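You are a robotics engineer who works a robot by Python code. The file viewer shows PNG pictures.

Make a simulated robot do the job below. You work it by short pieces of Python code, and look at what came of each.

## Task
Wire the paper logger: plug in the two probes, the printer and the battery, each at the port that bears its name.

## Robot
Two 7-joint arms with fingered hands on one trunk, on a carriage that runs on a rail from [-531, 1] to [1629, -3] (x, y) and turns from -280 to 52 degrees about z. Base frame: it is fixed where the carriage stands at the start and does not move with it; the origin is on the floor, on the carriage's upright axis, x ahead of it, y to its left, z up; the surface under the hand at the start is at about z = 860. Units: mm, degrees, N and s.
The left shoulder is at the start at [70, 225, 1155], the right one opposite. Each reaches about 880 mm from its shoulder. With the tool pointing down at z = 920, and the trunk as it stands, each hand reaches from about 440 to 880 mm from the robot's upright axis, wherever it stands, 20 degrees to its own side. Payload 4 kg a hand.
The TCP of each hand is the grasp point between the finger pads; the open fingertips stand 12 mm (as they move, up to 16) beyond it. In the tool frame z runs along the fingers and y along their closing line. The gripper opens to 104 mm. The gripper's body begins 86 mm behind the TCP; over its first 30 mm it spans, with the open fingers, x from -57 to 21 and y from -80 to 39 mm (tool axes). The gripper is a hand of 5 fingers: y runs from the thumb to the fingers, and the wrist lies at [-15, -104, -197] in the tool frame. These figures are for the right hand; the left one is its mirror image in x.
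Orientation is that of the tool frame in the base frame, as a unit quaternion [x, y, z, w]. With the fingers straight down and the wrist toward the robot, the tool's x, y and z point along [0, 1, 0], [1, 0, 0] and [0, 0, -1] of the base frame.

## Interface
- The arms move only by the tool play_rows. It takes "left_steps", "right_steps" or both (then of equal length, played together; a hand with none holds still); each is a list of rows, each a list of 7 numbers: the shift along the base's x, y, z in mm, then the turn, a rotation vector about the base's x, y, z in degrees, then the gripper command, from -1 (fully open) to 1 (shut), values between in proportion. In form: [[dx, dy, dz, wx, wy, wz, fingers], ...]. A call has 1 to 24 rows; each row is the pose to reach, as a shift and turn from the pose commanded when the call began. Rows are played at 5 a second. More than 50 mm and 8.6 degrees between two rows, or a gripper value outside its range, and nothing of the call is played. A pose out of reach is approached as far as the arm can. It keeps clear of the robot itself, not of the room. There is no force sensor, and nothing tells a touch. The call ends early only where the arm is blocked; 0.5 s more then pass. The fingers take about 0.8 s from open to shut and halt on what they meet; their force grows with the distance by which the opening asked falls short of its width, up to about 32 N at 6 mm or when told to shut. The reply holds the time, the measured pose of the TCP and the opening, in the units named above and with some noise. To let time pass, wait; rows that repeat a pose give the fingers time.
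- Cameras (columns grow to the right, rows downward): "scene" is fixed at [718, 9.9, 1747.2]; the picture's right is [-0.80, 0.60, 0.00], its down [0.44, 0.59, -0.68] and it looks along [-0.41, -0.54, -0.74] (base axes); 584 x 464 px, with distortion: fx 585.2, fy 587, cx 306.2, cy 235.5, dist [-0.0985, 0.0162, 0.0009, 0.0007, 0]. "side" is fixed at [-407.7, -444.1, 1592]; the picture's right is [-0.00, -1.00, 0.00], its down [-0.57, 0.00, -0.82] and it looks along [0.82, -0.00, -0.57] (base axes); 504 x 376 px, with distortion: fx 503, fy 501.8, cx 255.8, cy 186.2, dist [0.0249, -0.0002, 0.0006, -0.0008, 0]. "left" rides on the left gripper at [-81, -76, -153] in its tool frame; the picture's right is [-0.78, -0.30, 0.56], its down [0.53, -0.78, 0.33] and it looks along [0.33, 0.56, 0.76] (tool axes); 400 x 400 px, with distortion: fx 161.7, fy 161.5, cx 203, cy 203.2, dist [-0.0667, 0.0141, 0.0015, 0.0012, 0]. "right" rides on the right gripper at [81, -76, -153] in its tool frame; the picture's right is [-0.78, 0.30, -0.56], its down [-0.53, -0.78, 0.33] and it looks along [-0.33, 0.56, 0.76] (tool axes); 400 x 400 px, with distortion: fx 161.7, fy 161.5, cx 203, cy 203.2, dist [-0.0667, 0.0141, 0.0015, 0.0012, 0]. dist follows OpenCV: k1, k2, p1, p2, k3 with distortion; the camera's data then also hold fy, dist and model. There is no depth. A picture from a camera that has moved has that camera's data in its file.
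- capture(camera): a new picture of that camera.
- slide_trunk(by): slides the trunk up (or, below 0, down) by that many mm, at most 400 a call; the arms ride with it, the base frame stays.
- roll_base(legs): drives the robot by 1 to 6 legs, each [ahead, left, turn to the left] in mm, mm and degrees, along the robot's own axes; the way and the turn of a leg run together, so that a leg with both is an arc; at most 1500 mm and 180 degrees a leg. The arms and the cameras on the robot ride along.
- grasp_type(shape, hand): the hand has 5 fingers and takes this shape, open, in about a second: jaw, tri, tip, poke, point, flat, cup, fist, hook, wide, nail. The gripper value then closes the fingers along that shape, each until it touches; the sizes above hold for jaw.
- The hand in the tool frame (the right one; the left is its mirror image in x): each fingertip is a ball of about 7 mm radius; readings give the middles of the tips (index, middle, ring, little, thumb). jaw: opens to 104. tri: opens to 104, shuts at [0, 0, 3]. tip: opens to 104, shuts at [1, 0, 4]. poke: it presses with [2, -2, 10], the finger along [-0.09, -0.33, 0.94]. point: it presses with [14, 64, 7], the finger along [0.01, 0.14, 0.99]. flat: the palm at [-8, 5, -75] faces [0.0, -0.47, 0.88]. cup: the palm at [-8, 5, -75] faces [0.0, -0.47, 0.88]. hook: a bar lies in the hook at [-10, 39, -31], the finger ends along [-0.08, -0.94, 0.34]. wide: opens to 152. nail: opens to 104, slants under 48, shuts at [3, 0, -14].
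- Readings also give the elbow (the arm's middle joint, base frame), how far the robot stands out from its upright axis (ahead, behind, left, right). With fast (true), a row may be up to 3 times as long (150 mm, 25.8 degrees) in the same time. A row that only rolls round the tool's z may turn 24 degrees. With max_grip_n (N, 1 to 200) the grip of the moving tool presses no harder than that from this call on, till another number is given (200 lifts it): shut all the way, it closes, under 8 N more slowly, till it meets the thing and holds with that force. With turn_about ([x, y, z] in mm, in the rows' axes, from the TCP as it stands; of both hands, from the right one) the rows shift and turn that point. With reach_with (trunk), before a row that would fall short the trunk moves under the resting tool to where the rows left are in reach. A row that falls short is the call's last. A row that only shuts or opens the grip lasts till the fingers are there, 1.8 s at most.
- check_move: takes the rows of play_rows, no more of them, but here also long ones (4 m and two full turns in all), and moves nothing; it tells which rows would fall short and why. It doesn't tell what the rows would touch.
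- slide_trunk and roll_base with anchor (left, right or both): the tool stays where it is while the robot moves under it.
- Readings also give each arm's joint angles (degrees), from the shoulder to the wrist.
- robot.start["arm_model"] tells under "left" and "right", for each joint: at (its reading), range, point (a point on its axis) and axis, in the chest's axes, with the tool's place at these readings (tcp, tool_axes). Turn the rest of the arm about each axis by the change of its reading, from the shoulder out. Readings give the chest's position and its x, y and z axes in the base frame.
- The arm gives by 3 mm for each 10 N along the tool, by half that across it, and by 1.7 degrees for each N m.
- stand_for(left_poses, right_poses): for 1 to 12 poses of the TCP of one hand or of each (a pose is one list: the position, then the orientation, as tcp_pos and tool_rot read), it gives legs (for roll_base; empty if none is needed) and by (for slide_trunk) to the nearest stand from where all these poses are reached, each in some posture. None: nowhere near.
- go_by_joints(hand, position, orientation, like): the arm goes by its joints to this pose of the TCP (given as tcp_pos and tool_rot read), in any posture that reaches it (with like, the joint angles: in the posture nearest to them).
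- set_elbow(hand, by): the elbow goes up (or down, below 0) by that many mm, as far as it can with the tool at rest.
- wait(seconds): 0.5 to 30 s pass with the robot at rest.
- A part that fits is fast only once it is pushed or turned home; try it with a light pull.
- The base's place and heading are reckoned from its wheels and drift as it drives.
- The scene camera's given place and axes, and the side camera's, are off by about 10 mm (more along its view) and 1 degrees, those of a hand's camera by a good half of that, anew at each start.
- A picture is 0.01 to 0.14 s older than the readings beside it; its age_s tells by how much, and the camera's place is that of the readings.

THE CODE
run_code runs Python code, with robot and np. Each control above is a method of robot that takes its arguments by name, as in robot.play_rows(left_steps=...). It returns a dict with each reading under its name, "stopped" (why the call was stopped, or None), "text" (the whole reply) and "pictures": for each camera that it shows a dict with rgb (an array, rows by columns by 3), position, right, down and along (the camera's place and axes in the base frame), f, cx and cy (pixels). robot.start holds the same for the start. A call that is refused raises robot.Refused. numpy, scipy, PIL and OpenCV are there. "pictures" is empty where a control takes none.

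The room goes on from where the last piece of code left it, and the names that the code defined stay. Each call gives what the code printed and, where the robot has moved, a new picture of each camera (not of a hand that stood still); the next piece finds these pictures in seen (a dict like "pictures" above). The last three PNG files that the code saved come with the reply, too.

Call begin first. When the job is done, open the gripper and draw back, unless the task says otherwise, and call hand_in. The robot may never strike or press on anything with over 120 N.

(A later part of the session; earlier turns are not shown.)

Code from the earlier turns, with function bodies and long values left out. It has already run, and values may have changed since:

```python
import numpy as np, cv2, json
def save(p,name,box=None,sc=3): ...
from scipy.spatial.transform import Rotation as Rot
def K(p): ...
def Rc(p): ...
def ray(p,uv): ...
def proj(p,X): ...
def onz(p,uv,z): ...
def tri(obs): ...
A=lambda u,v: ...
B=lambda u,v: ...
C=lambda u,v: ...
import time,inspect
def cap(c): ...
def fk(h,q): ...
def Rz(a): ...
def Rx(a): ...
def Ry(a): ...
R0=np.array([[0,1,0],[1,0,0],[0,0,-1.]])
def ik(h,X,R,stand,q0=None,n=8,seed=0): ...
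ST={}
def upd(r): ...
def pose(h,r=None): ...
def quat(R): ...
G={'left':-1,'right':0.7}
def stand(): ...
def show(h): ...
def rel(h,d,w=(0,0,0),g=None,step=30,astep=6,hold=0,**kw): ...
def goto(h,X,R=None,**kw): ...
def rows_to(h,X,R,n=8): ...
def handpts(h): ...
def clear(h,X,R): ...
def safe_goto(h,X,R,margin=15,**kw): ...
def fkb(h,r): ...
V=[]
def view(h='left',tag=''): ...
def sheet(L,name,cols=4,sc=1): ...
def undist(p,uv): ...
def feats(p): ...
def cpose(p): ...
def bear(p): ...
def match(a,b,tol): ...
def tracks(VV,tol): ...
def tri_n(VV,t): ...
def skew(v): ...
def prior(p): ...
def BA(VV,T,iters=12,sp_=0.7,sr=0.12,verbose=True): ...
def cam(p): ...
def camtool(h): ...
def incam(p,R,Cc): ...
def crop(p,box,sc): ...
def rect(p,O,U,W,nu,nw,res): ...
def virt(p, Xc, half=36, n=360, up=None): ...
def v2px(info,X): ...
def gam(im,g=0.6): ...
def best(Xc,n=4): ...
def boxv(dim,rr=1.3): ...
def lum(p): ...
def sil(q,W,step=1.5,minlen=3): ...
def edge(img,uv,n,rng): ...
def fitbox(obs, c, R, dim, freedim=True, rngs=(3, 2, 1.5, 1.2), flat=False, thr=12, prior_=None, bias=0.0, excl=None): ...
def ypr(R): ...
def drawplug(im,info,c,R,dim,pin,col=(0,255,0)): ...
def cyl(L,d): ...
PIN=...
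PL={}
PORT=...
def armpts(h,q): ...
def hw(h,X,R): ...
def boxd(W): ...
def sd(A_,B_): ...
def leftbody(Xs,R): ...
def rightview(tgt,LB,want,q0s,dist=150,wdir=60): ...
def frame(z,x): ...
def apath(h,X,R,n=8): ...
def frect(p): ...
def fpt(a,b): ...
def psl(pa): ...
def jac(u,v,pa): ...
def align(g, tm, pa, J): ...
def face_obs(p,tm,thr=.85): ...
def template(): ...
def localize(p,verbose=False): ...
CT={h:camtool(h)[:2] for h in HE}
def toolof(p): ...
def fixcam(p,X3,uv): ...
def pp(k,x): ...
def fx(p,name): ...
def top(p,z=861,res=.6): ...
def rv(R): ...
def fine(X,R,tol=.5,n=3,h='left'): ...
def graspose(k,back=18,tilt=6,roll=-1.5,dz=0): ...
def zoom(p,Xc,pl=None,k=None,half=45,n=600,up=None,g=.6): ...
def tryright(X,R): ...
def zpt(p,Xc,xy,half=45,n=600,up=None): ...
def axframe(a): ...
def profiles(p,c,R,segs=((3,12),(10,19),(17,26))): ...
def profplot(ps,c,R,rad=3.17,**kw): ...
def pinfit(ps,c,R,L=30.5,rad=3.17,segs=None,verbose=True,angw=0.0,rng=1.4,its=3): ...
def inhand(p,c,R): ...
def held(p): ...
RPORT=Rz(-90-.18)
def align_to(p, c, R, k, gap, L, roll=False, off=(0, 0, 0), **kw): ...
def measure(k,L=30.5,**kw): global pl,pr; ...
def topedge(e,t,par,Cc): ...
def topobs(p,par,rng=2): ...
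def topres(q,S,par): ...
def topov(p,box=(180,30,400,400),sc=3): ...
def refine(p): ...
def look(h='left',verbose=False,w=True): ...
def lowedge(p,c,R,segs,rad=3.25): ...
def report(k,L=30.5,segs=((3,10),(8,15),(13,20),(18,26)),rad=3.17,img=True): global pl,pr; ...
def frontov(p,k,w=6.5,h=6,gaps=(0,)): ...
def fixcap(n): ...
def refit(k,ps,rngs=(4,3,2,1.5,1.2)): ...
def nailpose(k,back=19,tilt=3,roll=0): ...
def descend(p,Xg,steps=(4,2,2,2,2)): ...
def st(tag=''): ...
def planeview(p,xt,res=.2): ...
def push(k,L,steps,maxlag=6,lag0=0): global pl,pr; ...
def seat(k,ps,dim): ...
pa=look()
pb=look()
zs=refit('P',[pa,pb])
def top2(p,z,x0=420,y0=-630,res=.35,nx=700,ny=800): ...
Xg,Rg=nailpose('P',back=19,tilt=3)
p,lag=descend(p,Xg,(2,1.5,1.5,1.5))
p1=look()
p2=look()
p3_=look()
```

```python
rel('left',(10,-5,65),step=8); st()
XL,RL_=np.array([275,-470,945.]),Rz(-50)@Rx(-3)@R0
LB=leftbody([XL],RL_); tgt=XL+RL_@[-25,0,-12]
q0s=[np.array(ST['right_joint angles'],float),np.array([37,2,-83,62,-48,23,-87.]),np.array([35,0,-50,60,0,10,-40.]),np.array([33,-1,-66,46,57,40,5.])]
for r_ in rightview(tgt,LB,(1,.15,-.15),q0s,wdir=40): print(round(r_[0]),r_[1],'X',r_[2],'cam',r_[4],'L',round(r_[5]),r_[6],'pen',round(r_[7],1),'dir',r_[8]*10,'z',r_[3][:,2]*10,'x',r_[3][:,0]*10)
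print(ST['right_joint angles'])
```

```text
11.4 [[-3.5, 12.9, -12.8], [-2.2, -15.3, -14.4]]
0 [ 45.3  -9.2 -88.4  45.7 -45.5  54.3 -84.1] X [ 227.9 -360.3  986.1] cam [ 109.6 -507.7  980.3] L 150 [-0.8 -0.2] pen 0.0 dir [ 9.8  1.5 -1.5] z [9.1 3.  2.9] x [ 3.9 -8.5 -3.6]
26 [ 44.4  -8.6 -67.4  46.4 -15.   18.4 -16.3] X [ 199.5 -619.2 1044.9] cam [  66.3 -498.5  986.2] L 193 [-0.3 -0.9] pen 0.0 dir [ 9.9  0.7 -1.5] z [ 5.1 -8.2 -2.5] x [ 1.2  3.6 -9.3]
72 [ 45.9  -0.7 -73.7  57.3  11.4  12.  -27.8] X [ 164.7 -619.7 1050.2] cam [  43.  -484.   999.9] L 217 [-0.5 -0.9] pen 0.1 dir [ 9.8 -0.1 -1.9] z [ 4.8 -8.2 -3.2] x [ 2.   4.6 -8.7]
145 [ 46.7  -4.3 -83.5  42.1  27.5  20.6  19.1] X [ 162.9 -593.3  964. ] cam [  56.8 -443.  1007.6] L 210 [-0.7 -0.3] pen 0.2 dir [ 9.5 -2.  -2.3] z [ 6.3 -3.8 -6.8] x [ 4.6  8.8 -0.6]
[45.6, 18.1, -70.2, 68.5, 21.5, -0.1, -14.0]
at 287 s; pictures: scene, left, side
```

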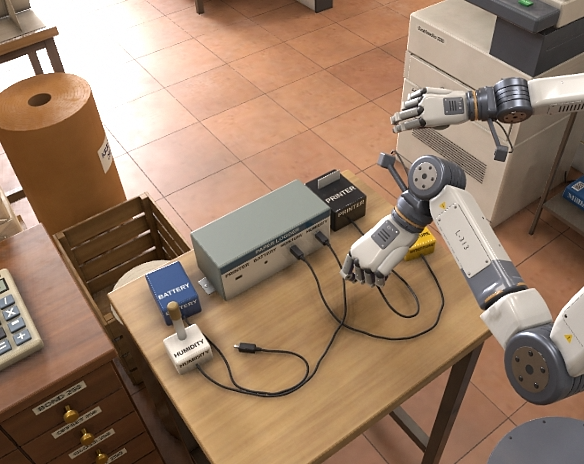

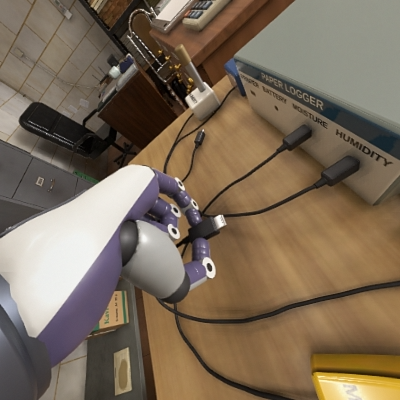

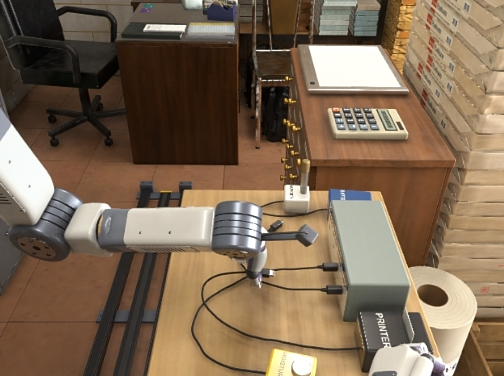

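```python
safe_goto('left',XL,RL_,step=12,astep=5); st()
X_,R_=np.array([188,-612,1030.]),Rz(3)@frame((.51,-.82,-.3),(.14,.40,-.9)); a=tryright(X_,R_)
if a and a[0]>22: safe_goto('right',X_,R_,step=20)
pr=look('right',True); pl=look('left',True); Xt,Rt=pl['tool']
DP=np.array([29.2,16.6,8.2]); PIN['P']=np.array([[x,y,z] for x in(0,10) for y in(-6,6) for z in(-2.25,2.25)])
c0=Xt+Rt@[-22,-1,-12]; R_p=Rt@np.array([[-1,0,0],[0,1,0],[0,0,-1.]]); print(np.linalg.det(R_p),ypr(R_p))
sheet([zoom(pr,c0,half=30),zoom(pl,c0,half=30,up=R_p[:,0]),zoom(pr,c0,(c0,R_p,DP),'P',half=30),zoom(pl,c0,(c0,R_p,DP),'P',half=30,up=R_p[:,0])],'a.png',2,1.25)
```

```text
10.2 [[-6.6, 12.0, -13.3], [-3.0, -15.1, -15.3]]
arm clearance (34, 105) hand (np.float64(35.3), 'moi', 18) cam [  59.  -504.1  981.2]
right loc n 91 face 2 shift [0.42, 2.13, -0.18] sd [0.14, 0.22, 0.15]
left loc n 127 face 11 shift [-0.36, 0.9, 0.3] sd [0.12, 0.17, 0.18]
1.0000000000000033 [-49.56, 3.14, 0.05]
at 294 s; pictures: scene, right, left, side, a.png
```

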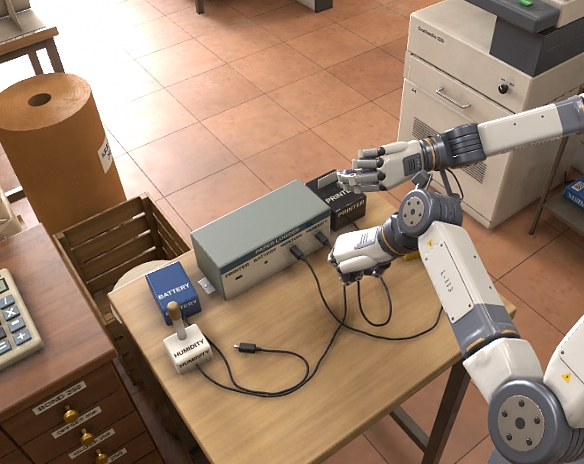

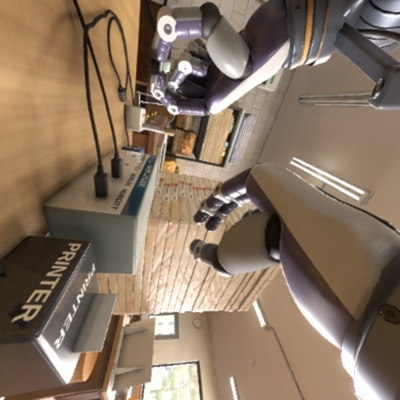

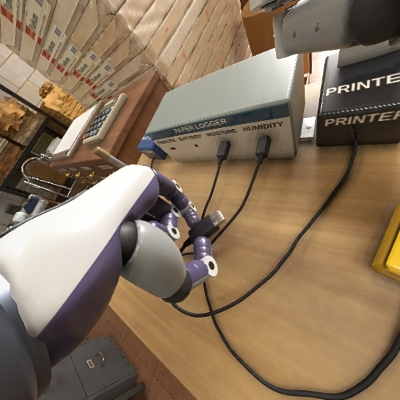

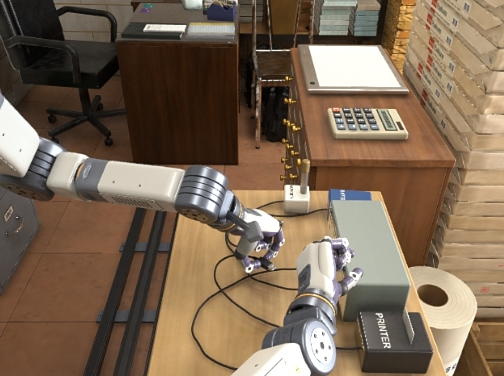

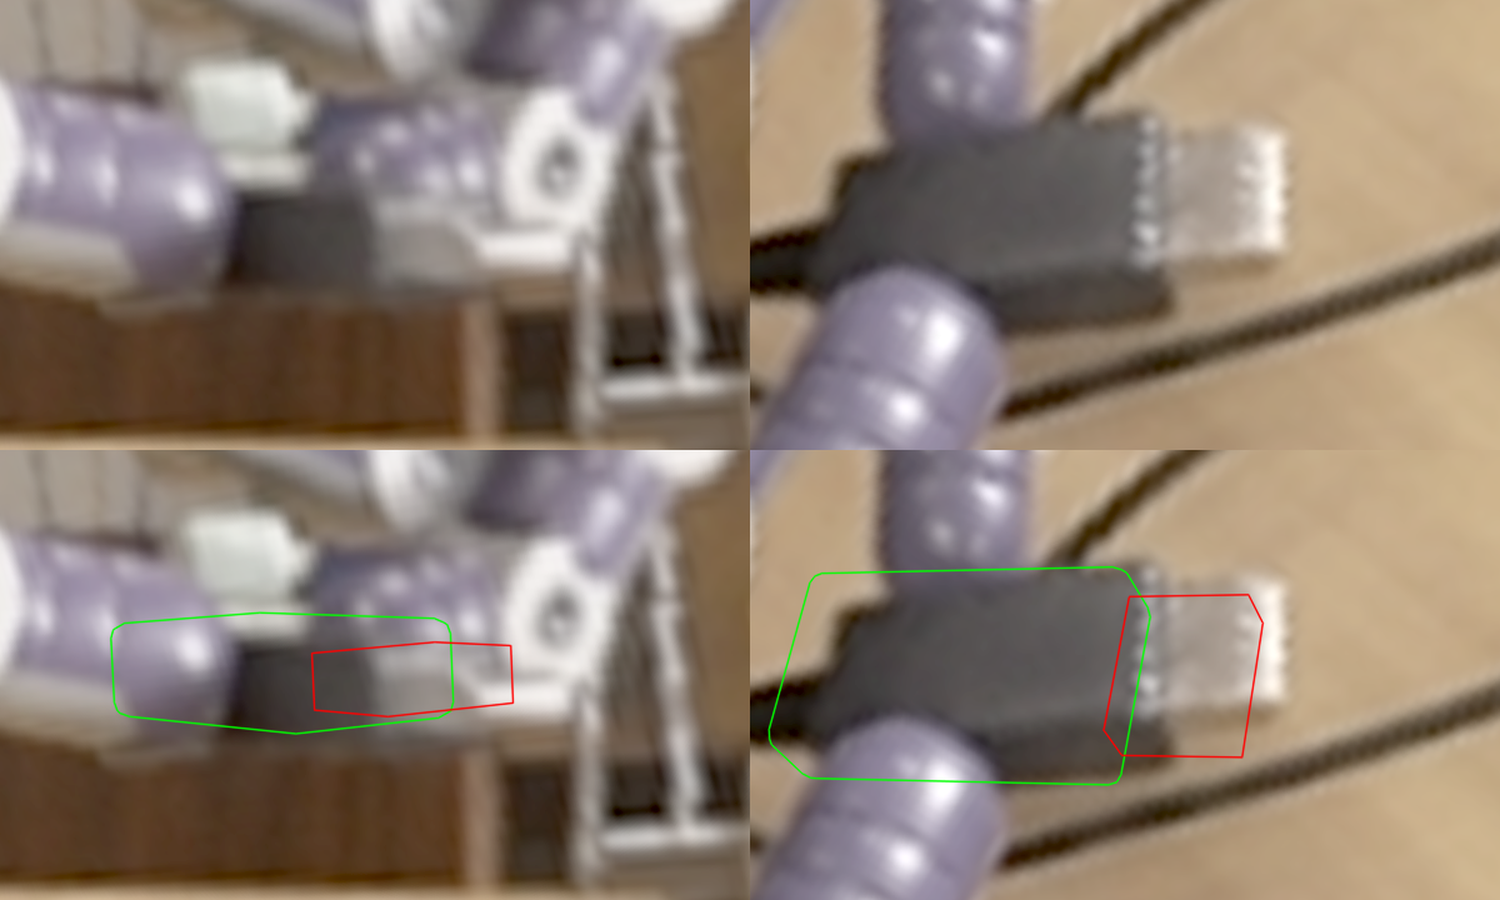

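```python
rel('left',(-5,0,-33),step=8); st(); rel('right',(0,0,6))
pr=look('right',True); pl=look('left',True); Xt,Rt=pl['tool']
c0=Xt+Rt@[-25,0.5,-11]; R_p=Rt@np.array([[-1,0,0],[0,1,0],[0,0,-1.]])@Rz(6)
def four(c,R,dim,k,half=26): sheet([zoom(pr,c,half=half),zoom(pl,c,half=half,up=R[:,0]),zoom(pr,c,(c,R,dim),k,half=half),zoom(pl,c,(c,R,dim),k,half=half,up=R[:,0])],'a.png',2,1.25)
four(c0,R_p,DP,'P')
```

```text
10.3 [[-5.5, 11.4, -12.7], [-3.4, -14.9, -15.0]]
right loc n 94 face 2 shift [-0.72, 1.34, -0.13] sd [0.14, 0.22, 0.16]
left loc n 96 face 12 shift [0.2, -0.95, -0.31] sd [0.12, 0.17, 0.15]
at 297 s; pictures: scene, right, left, side, a.png
```

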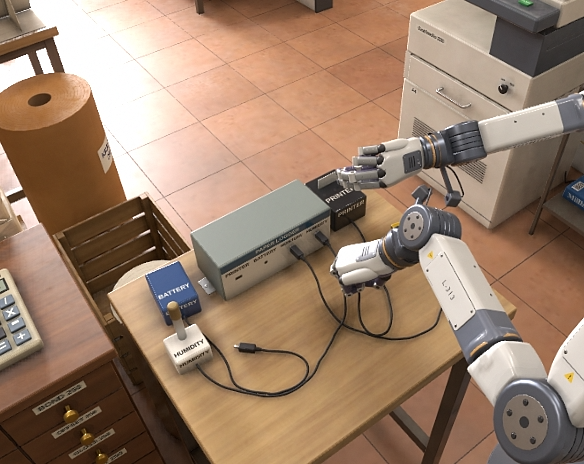

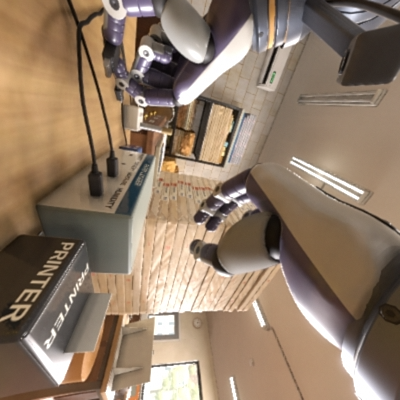

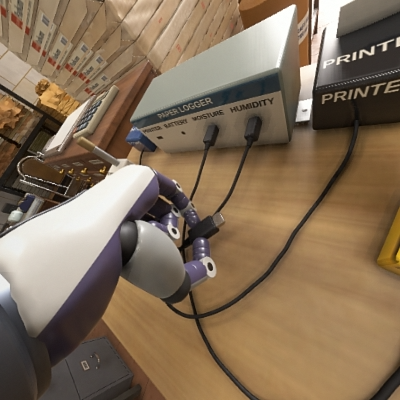

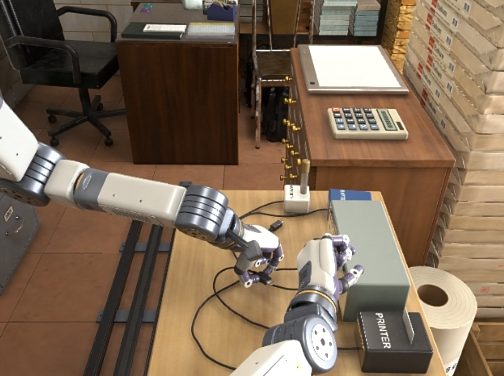

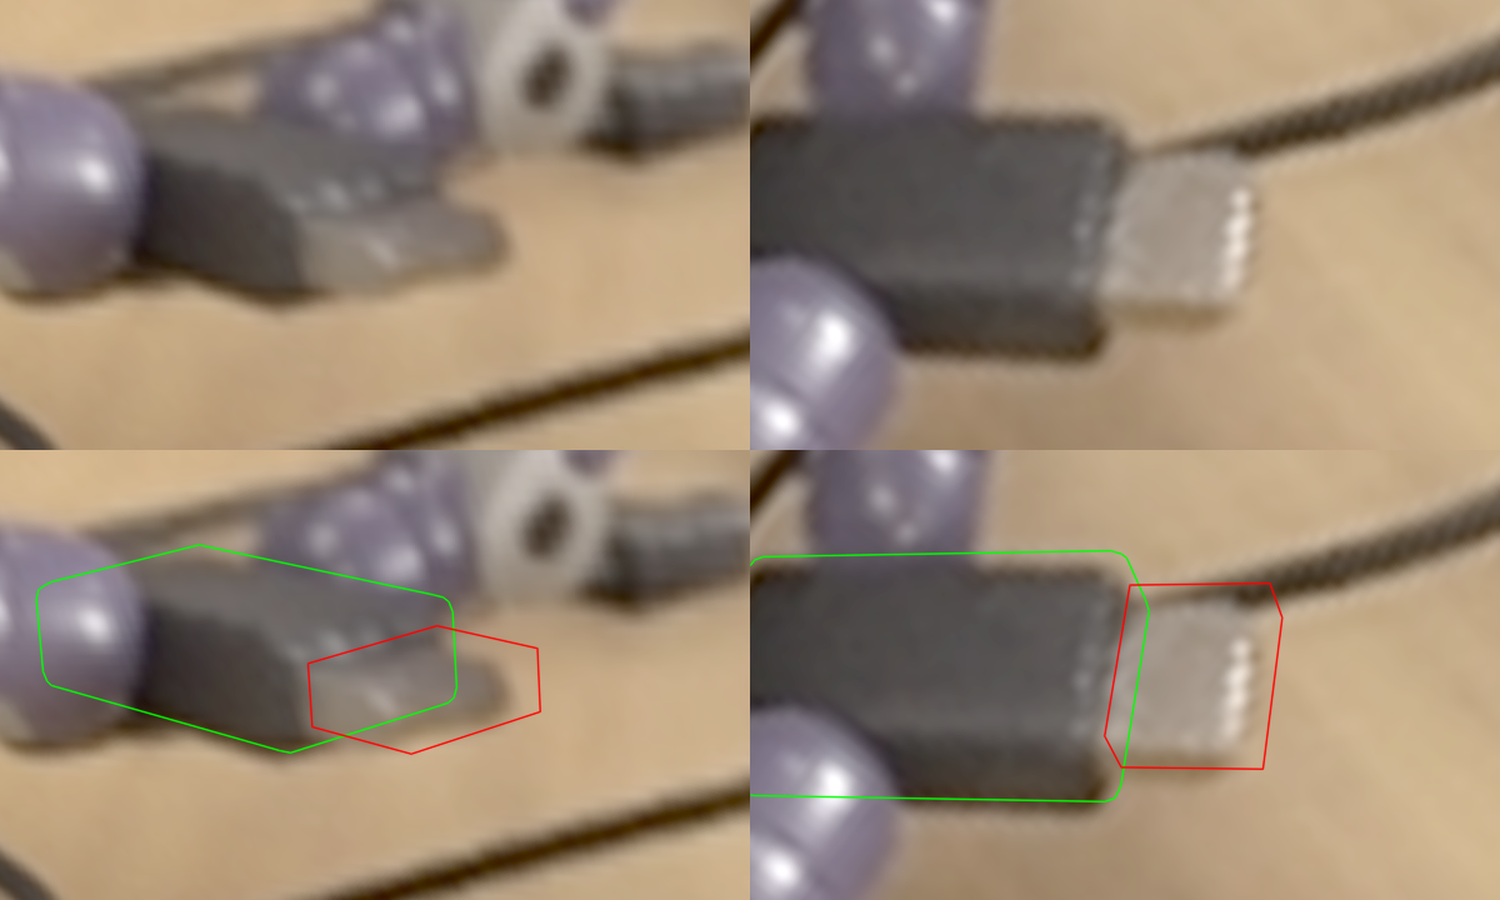

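```python
def boxfaces(x0,x1,w,h,ch=0.0,tipx=0,tipd=0):
    # prism along x with chamfered section; returns list of (label, polygon, normal)
    a,b=w/2,h/2
    sec=np.array([[a,b-ch],[a-ch,b],[-a+ch,b],[-a,b-ch],[-a,-b+ch],[-a+ch,-b],[a-ch,-b],[a,-b+ch]]) if ch else np.array([[a,b],[-a,b],[-a,-b],[a,-b]])
    return prism(sec,x0,x1,tipx,tipd)
def prism(sec,x0,x1,tipx=0,tipd=0):
    F_=[]; n=len(sec); s2=sec-np.sign(sec)*tipd if n<12 else sec*(1-tipd/np.linalg.norm(sec[0])); xe=x1-tipx
    for i in range(n):
        p,q=sec[i],sec[(i+1)%n]; F_.append(np.array([[x0,*p],[x0,*q],[xe,*q],[xe,*p]]))
    if tipx:
        for i in range(n):
            j=(i+1)%n; F_.append(np.array([[xe,*sec[i]],[xe,*sec[j]],[x1,*s2[j]],[x1,*s2[i]]]))
    F_.append(np.c_[np.full(n,x1),s2]); F_.append(np.c_[np.full(n,x0),sec][::-1]); return F_
def model(k,d):
    body=boxfaces(-d[0],0,d[1],d[2],0.7,0.8,0.6)
    if k=='P': pin=boxfaces(0,d[3],d[4],d[5],0,1.5,0.6)
    else:
        a=np.arange(12)*np.pi/6; pin=prism(np.c_[np.cos(a),np.sin(a)]*d[4]/2,0,d[3],1.5,0.8)
    return body,pin
def coverage(info,shape,k,c,R,d,sig):
    body,pin=model(k,d); Cl=R.T@(info[4]-c); S=3; lab=np.zeros((shape[0]*S,shape[1]*S),np.uint8); parts=[(1,body),(40,pin)]
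    if Cl[0]<0: parts=parts[::-1]
    for o,fs in parts:
        for i,f in enumerate(fs):
            n=np.cross(f[1]-f[0],f[2]-f[1])
            if n@(Cl-f[0])>0: cv2.fillConvexPoly(lab,np.round(((v2px(info,f@R.T+c)+.5)*S-.5)*16).astype(np.int32),o+i,cv2.LINE_8,4)
    return lab
def rfit(k,ps,c,R,d,free=(),prior_=None,its=8,masks=None,xr=(-22,None),verbose=True):
    c=np.array(c,float);d=np.array(d,float); D=[]
    for vi,p in enumerate(ps):
        im,info=virt(p,c-R[:,0]*6,27,180,up=R[:,0]); q=cam(p); cc=Rc(q)@(c-q['position']); mm=cc[2]/161.6*np.sqrt(cc[2]/np.linalg.norm(cc)); sig=(0.5 if p['h']=='left' else .62)*mm/info[3]
        im=im.astype(np.float32); b=cv2.GaussianBlur(im,(0,0),1.2); pur=((b[...,2]-b[...,1])>7)|(im.sum(2)<3)
        pur=cv2.dilate(cv2.morphologyEx(pur.astype(np.uint8),cv2.MORPH_OPEN,np.ones((3,3))),cv2.getStructuringElement(cv2.MORPH_ELLIPSE,(11,11)))>0
        D.append([im,info,sig,pur,1/mm])
    nf=len(free); steps=np.r_[[.25]*3,[1.5]*3,[.3]*nf]
    def app(x):
        dd=d.copy(); dd[list(free)]+=x[6:]; return c+R@x[:3],R@Rot.from_rotvec(np.radians(x[3:6])).as_matrix(),dd
    for it in range(its):
        H=np.zeros((6+nf,6+nf));g=np.zeros(6+nf); outs=[];errs=[]
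        for vi,(im,info,sig,pur,wv) in enumerate(D):
            sh=im.shape[:2]; lab=coverage(info,sh,k,c,R,d,sig); L=[l for l,n in enumerate(np.bincount(lab.ravel())) if n>25 and l]
            dn=lambda a:cv2.GaussianBlur(cv2.resize(a,sh[::-1],interpolation=cv2.INTER_AREA),(0,0),sig)
            fg=cv2.resize((lab>0).astype(np.float32),sh[::-1],interpolation=cv2.INTER_AREA)>.5
            m=(cv2.dilate(fg.astype(np.uint8),cv2.getStructuringElement(cv2.MORPH_ELLIPSE,(21,21)))>0)&~pur
            xs=v2px(info,c+R[:,0]*xr[0])[0,0]; m[:,:max(0,int(xs))]=False
            if masks and masks[vi] is not None: m&=masks[vi](info,sh)
            cov=np.stack([dn((lab==l).astype(np.float32)) for l in L],-1); cb=dn((lab==0).astype(np.float32))
            # background: smooth fill from pixels well outside
            wb=((cb>.93)&~pur&(im[...,0]-im[...,2]>22)).astype(np.float32)+1e-4*(cb>.93); bg=cv2.GaussianBlur(im*wb[...,None],(0,0),4)/(cv2.GaussianBlur(wb,(0,0),4)[...,None]+1e-9)
            bg2=cv2.GaussianBlur(im*wb[...,None],(0,0),14)/(cv2.GaussianBlur(wb,(0,0),14)[...,None]+1e-12); al=np.clip(cv2.GaussianBlur(wb,(0,0),4)*30,0,1)[...,None]; bg=bg*al+bg2*(1-al)
            y=(im-bg*cb[...,None])[m]; A_=cov[m]; w=np.ones(len(y)); c0_=np.array([[40,38,36] if l<40 else [130,120,110] for l in L],float)
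            for _ in range(3):
                col=np.linalg.solve((A_.T*w)@A_+np.eye(len(L))*1.5,(A_.T*w)@y+c0_*1.5); r=y-A_@col; w=1/(1+(r**2).mean(1)/9**2)
            lut=np.zeros((256,4),np.float32); lut[1:40,:3]=40;lut[40:,:3]=125; lut[L,:3]=col; lut[0,3]=1
            def ren(x):
                a=dn(lut[coverage(info,sh,k,*app(x),sig)]); return a[...,:3]+a[...,3:]*bg
            J=np.stack([((ren(e*st_)-ren(-e*st_))/(2*st_))[m] for e,st_ in zip(np.eye(6+nf),steps)],-1)
            # project out the face colours
            J=J-np.einsum('nl,lcj->ncj',A_,np.linalg.solve((A_.T*w)@A_+np.eye(len(L))*1.5,np.einsum('nl,ncj->lcj',A_*w[:,None],J).reshape(len(L),-1)).reshape(len(L),3,-1))
            ww=w*(info[3]*wv)**2/3/12**2; H+=np.einsum('nci,ncj,n->ij',J,J,ww); g+=np.einsum('nci,nc,n->i',J,r,ww)
            if it==its-1:
                o=np.clip(ren(np.zeros(6+nf)),0,255); o[~m]=im[~m]*.5; outs.append(gam(np.hstack([im,o]).astype(np.uint8))); errs.append(round(float(np.median(abs(r))),1))
        Hp=np.diag(1/np.r_[[4.]*3,[15.]*3,[1.]*nf]**2)
        if prior_:
            f0=prior_(c,R); Jp=np.stack([(prior_(*app(e*1e-3)[:2])-f0)/1e-3 for e in np.eye(6+nf)],-1); H+=Jp.T@Jp; g-=Jp.T@f0
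        x=np.linalg.solve(H+Hp,g); x*=min(1.3,1.2/max(1e-6,abs(x[:3]).max()),5/max(1e-6,abs(x[3:6]).max())); c,R,d=app(x)
    if verbose: print('fit',c.round(2).tolist(),ypr(R),d.round(2).tolist(),'last step',x.round(2).tolist(),'sd',np.sqrt(np.diag(np.linalg.inv(H+Hp))).round(2).tolist(),errs)
    return c,R,d,outs
t0=time.time()
cP=np.array([245,-477,863.6]); 
_,_,dP,outs=rfit('P',[V[i] for i in(15,13,10,6,29,30,19,20,12)],cP,Rz(-90.6),[29,16,8,10,12,4.5],free=(0,1,2,3,4,5),its=7,xr=(-34,None))
sheet(outs,'a.png',3,1.4); print(time.time()-t0)
```

```text
fit [245.01, -477.01, 863.34] [-0.4, -0.01, 2.74] [29.19, 16.08, 9.16, 8.75, 11.82, 3.71] last step [0.01, -0.01, -0.01, 0.02, -0.02, 0.02, 0.02, 0.01, 0.03, -0.09, 0.01, 0.03] sd [0.03, 0.02, 0.04, 0.21, 0.14, 0.07, 0.04, 0.03, 0.09, 0.04, 0.05, 0.08] [3.2, 2.6, 2.7, 3.9, 3.0, 2.3, 2.3, 2.3, 3.0]
26.095396041870117
at 297 s; pictures: a.png
```

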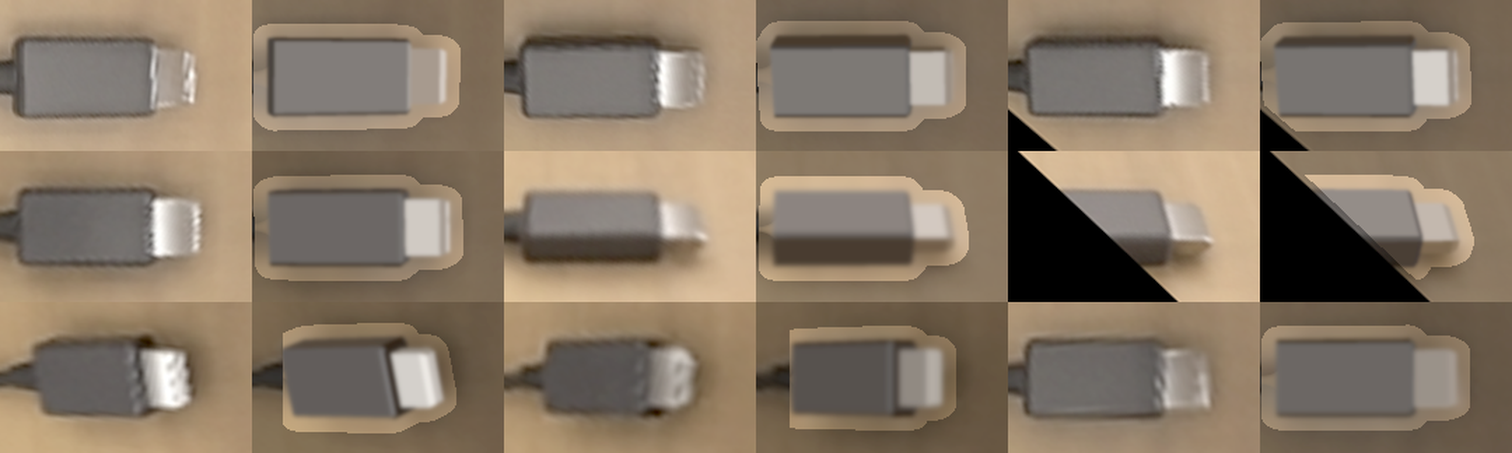

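```python
dP=np.array([29.2,16.1,8.4,9.2,11.9,4.3])
c,R,_,outs=rfit('P',[pr,pl],c0-R_p[:,0]*1.5+R_p[:,1]*-.7,R_p,dP,its=12)
IH=inhand(pl,c,R); print(IH[0],ypr(R0@IH[1]))
sheet(outs,'b.png',1,3); four(c,R,DP,'P')
```

```text
fit [251.88, -484.35, 922.85] [-45.42, 2.95, -4.76] [29.2, 16.1, 8.4, 9.2, 11.9, 4.3] last step [-0.0, -0.0, 0.0, 0.04, 0.03, -0.01] sd [0.1, 0.08, 0.06, 0.48, 0.36, 0.49] [3.6, 3.9]
[-24.3  -0.3 -10.3] [4.13, -0.16, -4.6]
at 297 s; pictures: b.png, a.png
```

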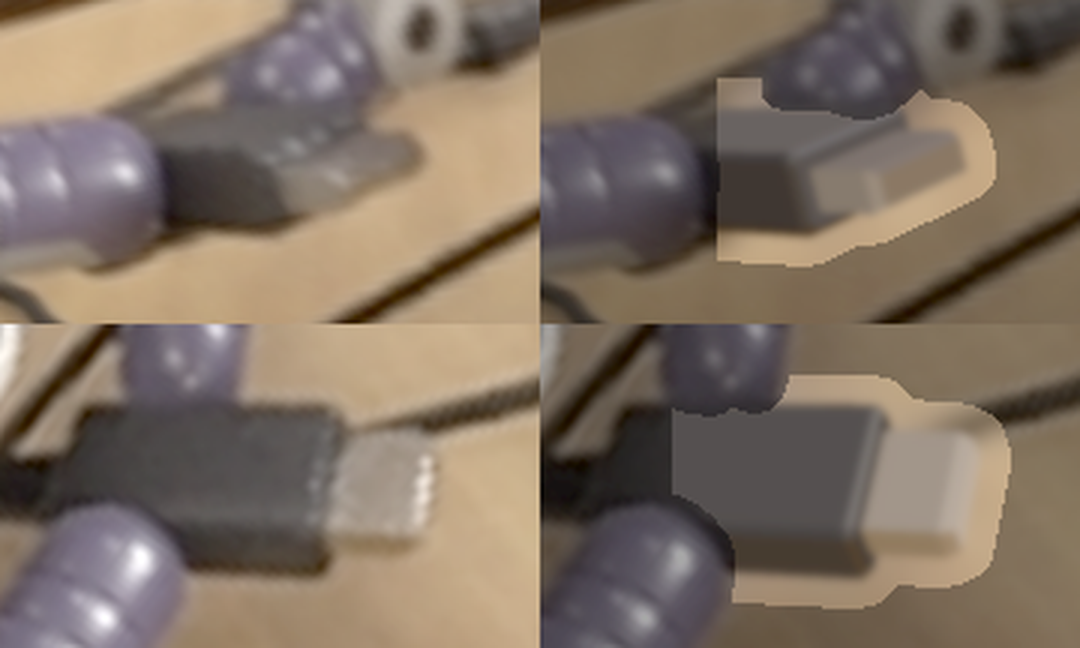

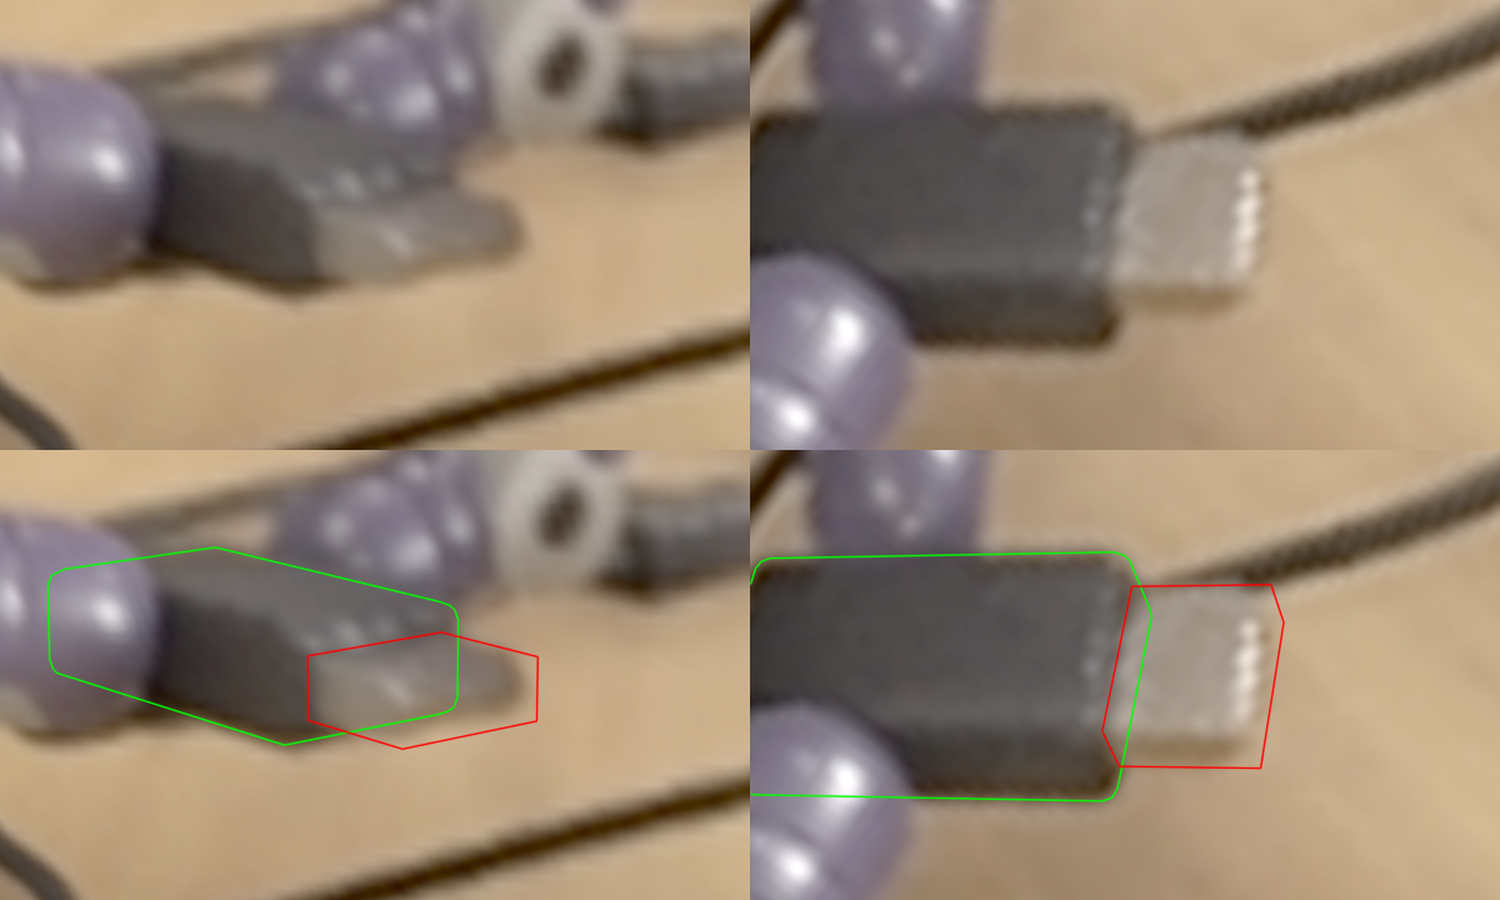

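```python
rel('right',(-90,-30,10),step=25)
rel('left',(5,0,25),step=8)
Rh=RPORT@IH[1].T; print(rv(Rh@R0.T))
safe_goto('left',(330,-478,940),Rh,step=8,astep=4); st()
goto('left',(420,-490,935),Rh,step=8); st()
goto('left',(427,-535,905),Rh,step=7); st()
pl=look('left',True); save(top(fixcap('side')),'b.png',sc=.9)
LB=leftbody([PORT['P']+[0,24,-10],PORT['P']+[0,85,-5]],Rh); tgt=PORT['P']+[0,12,0]
q0s=[np.array(ST['right_joint angles'],float),np.array([47,-6,-74,55,-15,-29,29.]),np.array([44,-8,-67,46,-15,18,-16.])]
for r_ in rightview(tgt,LB,(1,-.2,-.35),q0s,wdir=40): print(round(r_[0]),r_[1],'X',r_[2],'cam',r_[4],'L',round(r_[5]),r_[6],'pen',round(r_[7],1),'dir',r_[8]*10,'z',r_[3][:,2]*10,'x',r_[3][:,0]*10)
```

```text
[-0.  -4.6 -4.3]
 10.4 [[-2.7, 12.4, -13.4], [-3.2, -15.8, -15.2]]
 10.7 [[-2.3, 11.2, -14.0], [-1.9, -14.8, -14.9]]
 10.7 [[-2.3, 11.2, -14.0], [-1.9, -14.8, -14.9]]
left loc n 62 face 3 shift [0.81, -1.18, 0.24] sd [0.05, 0.08, 0.2]
521 [ 48.9  -9.  -76.1  51.5 -19.1 -29.4  48.7] X [ 139.4 -654.6  993.1] cam [ 128.8 -474.5 1049.7] L 357 [-0.9 -0.9] pen 0.3 dir [ 8.4 -3.8 -4. ] z [ 0.8 -5.9 -8. ] x [ 6.9  6.1 -3.9]
573 [ 44.   -9.4 -61.   47.6   1.6  17.2 -28.2] X [ 187.  -653.8 1091.1] cam [  82.6 -513.4 1019.6] L 375 [-0.9 -0.7] pen 0.1 dir [ 9.2 -2.6 -3. ] z [ 4.4 -8.7 -2.2] x [ 3.3  3.8 -8.6]
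688 [ 48.   -5.4 -69.8  52.8   9.5  16.4 -29.3] X [ 191.6 -637.4 1104.2] cam [  73.9 -508.2 1032.1] L 388 [-0.8 -0.5] pen 3.2 dir [ 9.1 -2.6 -3.2] z [ 5.1 -8.4 -2. ] x [ 2.7  3.8 -8.8]
at 308 s; pictures: scene, right, left, side, b.png
```

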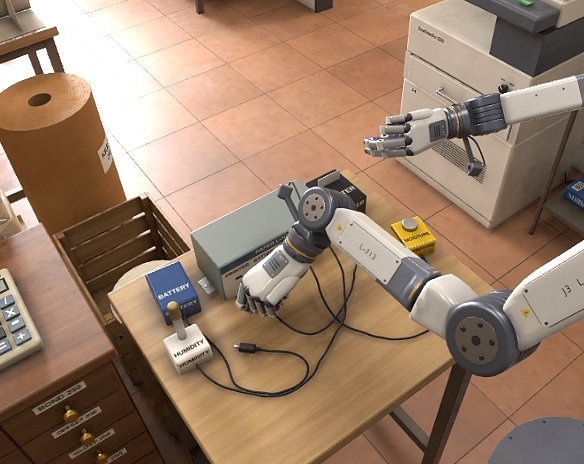

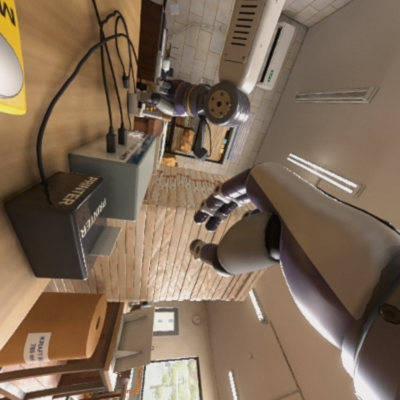

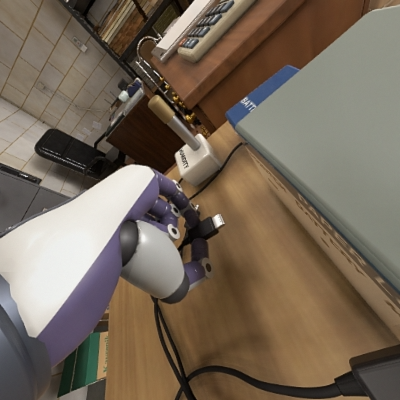

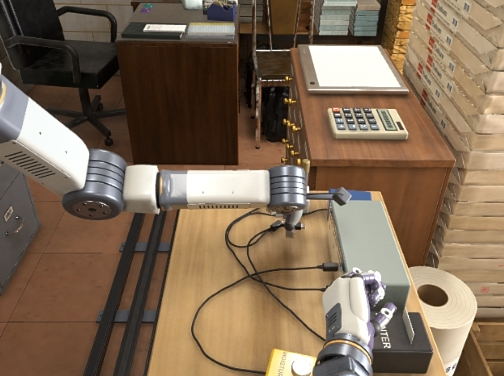

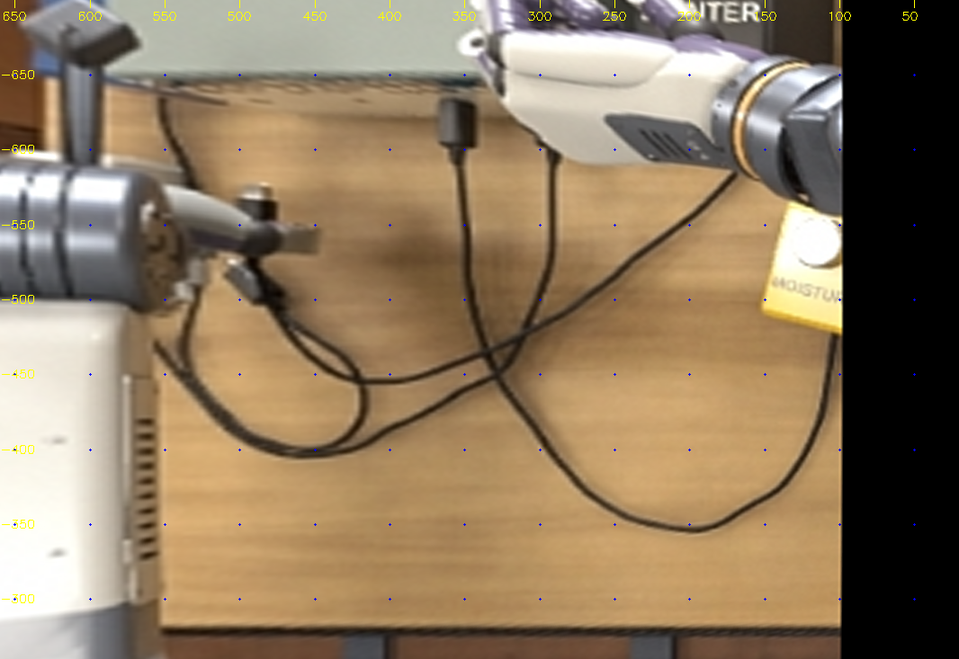

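```python
CcR=CT['right'][1]
res=rightview(tgt,LB,(1,-.08,-.33),q0s+[np.array([55,-5,-85,35,0,10,0.]),np.array([45,-8,-70,35,-30,40,-20.])],wdir=150)
for r_ in res: print(round(r_[0]),r_[1],'X',r_[2],'cam',r_[4],'L',round(r_[5]),r_[6],'pen',round(r_[7],1),'dir',r_[8]*10,'z',r_[3][:,2]*10,'x',r_[3][:,0]*10)
print(ST['right_joint angles'],pose('right')[0])
```

```text
567 [ 53.1  -9.7 -75.1  37.9  12.6  33.2 -41.1] X [ 194.7 -656.6 1117.3] cam [  75.8 -569.3 1022.8] L 372 [-0.9 -0.9] pen 0.0 dir [ 9.5 -1.1 -3.1] z [ 5.5 -8.3  0.2] x [ 2.3  1.3 -9.6]
577 [ 48.5 -10.6 -62.4  39.4  -9.5  33.8 -33.3] X [ 194.8 -650.6 1121.2] cam [  73.9 -569.4 1023.9] L 374 [-0.9 -0.9] pen 0.5 dir [ 9.5 -1.1 -3.1] z [ 5.7 -8.2  0.5] x [ 2.2  0.9 -9.7]
579 [ 52.1 -10.8 -69.8  38.6   5.4  22.1 -32.7] X [ 191.3 -676.2 1099.3] cam [  77.1 -564.9 1026.9] L 373 [-0.7 -0.9] pen 0.1 dir [ 9.4 -1.2 -3.2] z [ 4.6 -8.8 -1.4] x [ 1.9  2.5 -9.5]
596 [ 48.3  -9.8 -62.9  42.6  -9.2  27.2 -31.5] X [ 193.8 -656.4 1117.6] cam [  74.1 -564.8 1028.5] L 376 [-0.8 -0.9] pen 0.3 dir [ 9.4 -1.2 -3.2] z [ 5.3 -8.5 -0.1] x [ 2.   1.3 -9.7]
631 [ 51.4 -11.  -68.9  43.8 -19.9   4.  -21.1] X [ 185.2 -684.4 1079. ] cam [  66.8 -565.2 1029.7] L 383 [-0.2 -0.9] pen 0.7 dir [ 9.4 -1.1 -3.2] z [ 3.2 -9.3 -1.7] x [-0.6  1.6 -9.9]
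[52.2, 8.3, -81.5, 58.2, 7.5, 21.3, -18.3] [  98.7 -639.4 1046.4]
at 308 s; pictures: none, as the robot has not moved
```

```python
X_,R_=res[2][2]+[-4,6,-6],Rz(2)@res[2][3]; a=tryright(X_,R_)
if a and a[0]>22: safe_goto('right',X_,R_,step=20)
pl=look(); c,R=held(pl)
# in-hand update from the left view alone, held near the earlier fit in depth, roll and pitch
def handprior(p,IH0,sp=.5,sr=1.2,sy=5,spitch=2.5):
    Xt,Rt=p['tool']; v=IH0[0]-CT['left'][1]; v/=np.linalg.norm(v)
    def f(c,R):
        w=rv(IH0[1].T@Rt.T@R); return np.array([(Rt.T@(c-Xt)-IH0[0])@v/sp,w[0]/sr,w[1]/spitch,w[2]/sy])
    return f
IH0=IH
c,R,_,outs=rfit('P',[pl],c,R,dP,its=8,prior_=handprior(pl,IH0)); IH=inhand(pl,c,R); print(IH[0],ypr(R0@IH[1]))
align_to(pl,c,R,'P',22,9.5,roll=True,step=6,astep=2)
pr=look('right',True); pl=look('left',True); c,R=held(pl); print('pred',c-PORT['P'],ypr(R))
c,R,_,outs=rfit('P',[pr,pl],c,R,dP,its=8,prior_=handprior(pl,IH0,sp=1.5),xr=(-12,None)); print('meas',c-PORT['P'],ypr(R))
sheet(outs,'b.png',1,3); four(c,R,DP,'P',half=32)
```

```text
arm clearance (69, 134) hand (np.float64(72.8), 'moi', 18) cam [  69.3 -563.  1020.9]
fit [424.43, -558.62, 914.48] [-2.06, -2.4, -0.68] [29.2, 16.1, 8.4, 9.2, 11.9, 4.3] last step [-0.04, 0.05, -0.09, -0.03, -0.04, -0.02] sd [0.13, 0.22, 0.33, 0.58, 0.99, 0.54] [8.2]
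[-23.9  -1.3  -9.6] [2.08, -2.58, -5.33]
move [2.49, -31.2, -7.19] [-2.42, -0.63, 1.86]
right loc n 94 face 0 shift [-0.29, 0.4, -0.04] sd [0.56, 0.58, 0.56]
left loc n 50 face 0 shift [-0.18, -0.36, 0.3] sd [0.51, 0.33, 0.34]
pred [-0.8 31.8  0.1] [-0.54, 0.02, 0.3]
fit [425.92, -589.74, 909.44] [-1.34, 1.25, 1.55] [29.2, 16.1, 8.4, 9.2, 11.9, 4.3] last step [0.01, -0.01, 0.02, -0.02, -0.09, -0.07] sd [0.09, 0.11, 0.15, 0.51, 0.84, 0.47] [4.1, 2.8]
meas [-1.6 31.3  1.2] [-1.34, 1.25, 1.55]
at 313 s; pictures: scene, right, left, side, b.png, a.png
```

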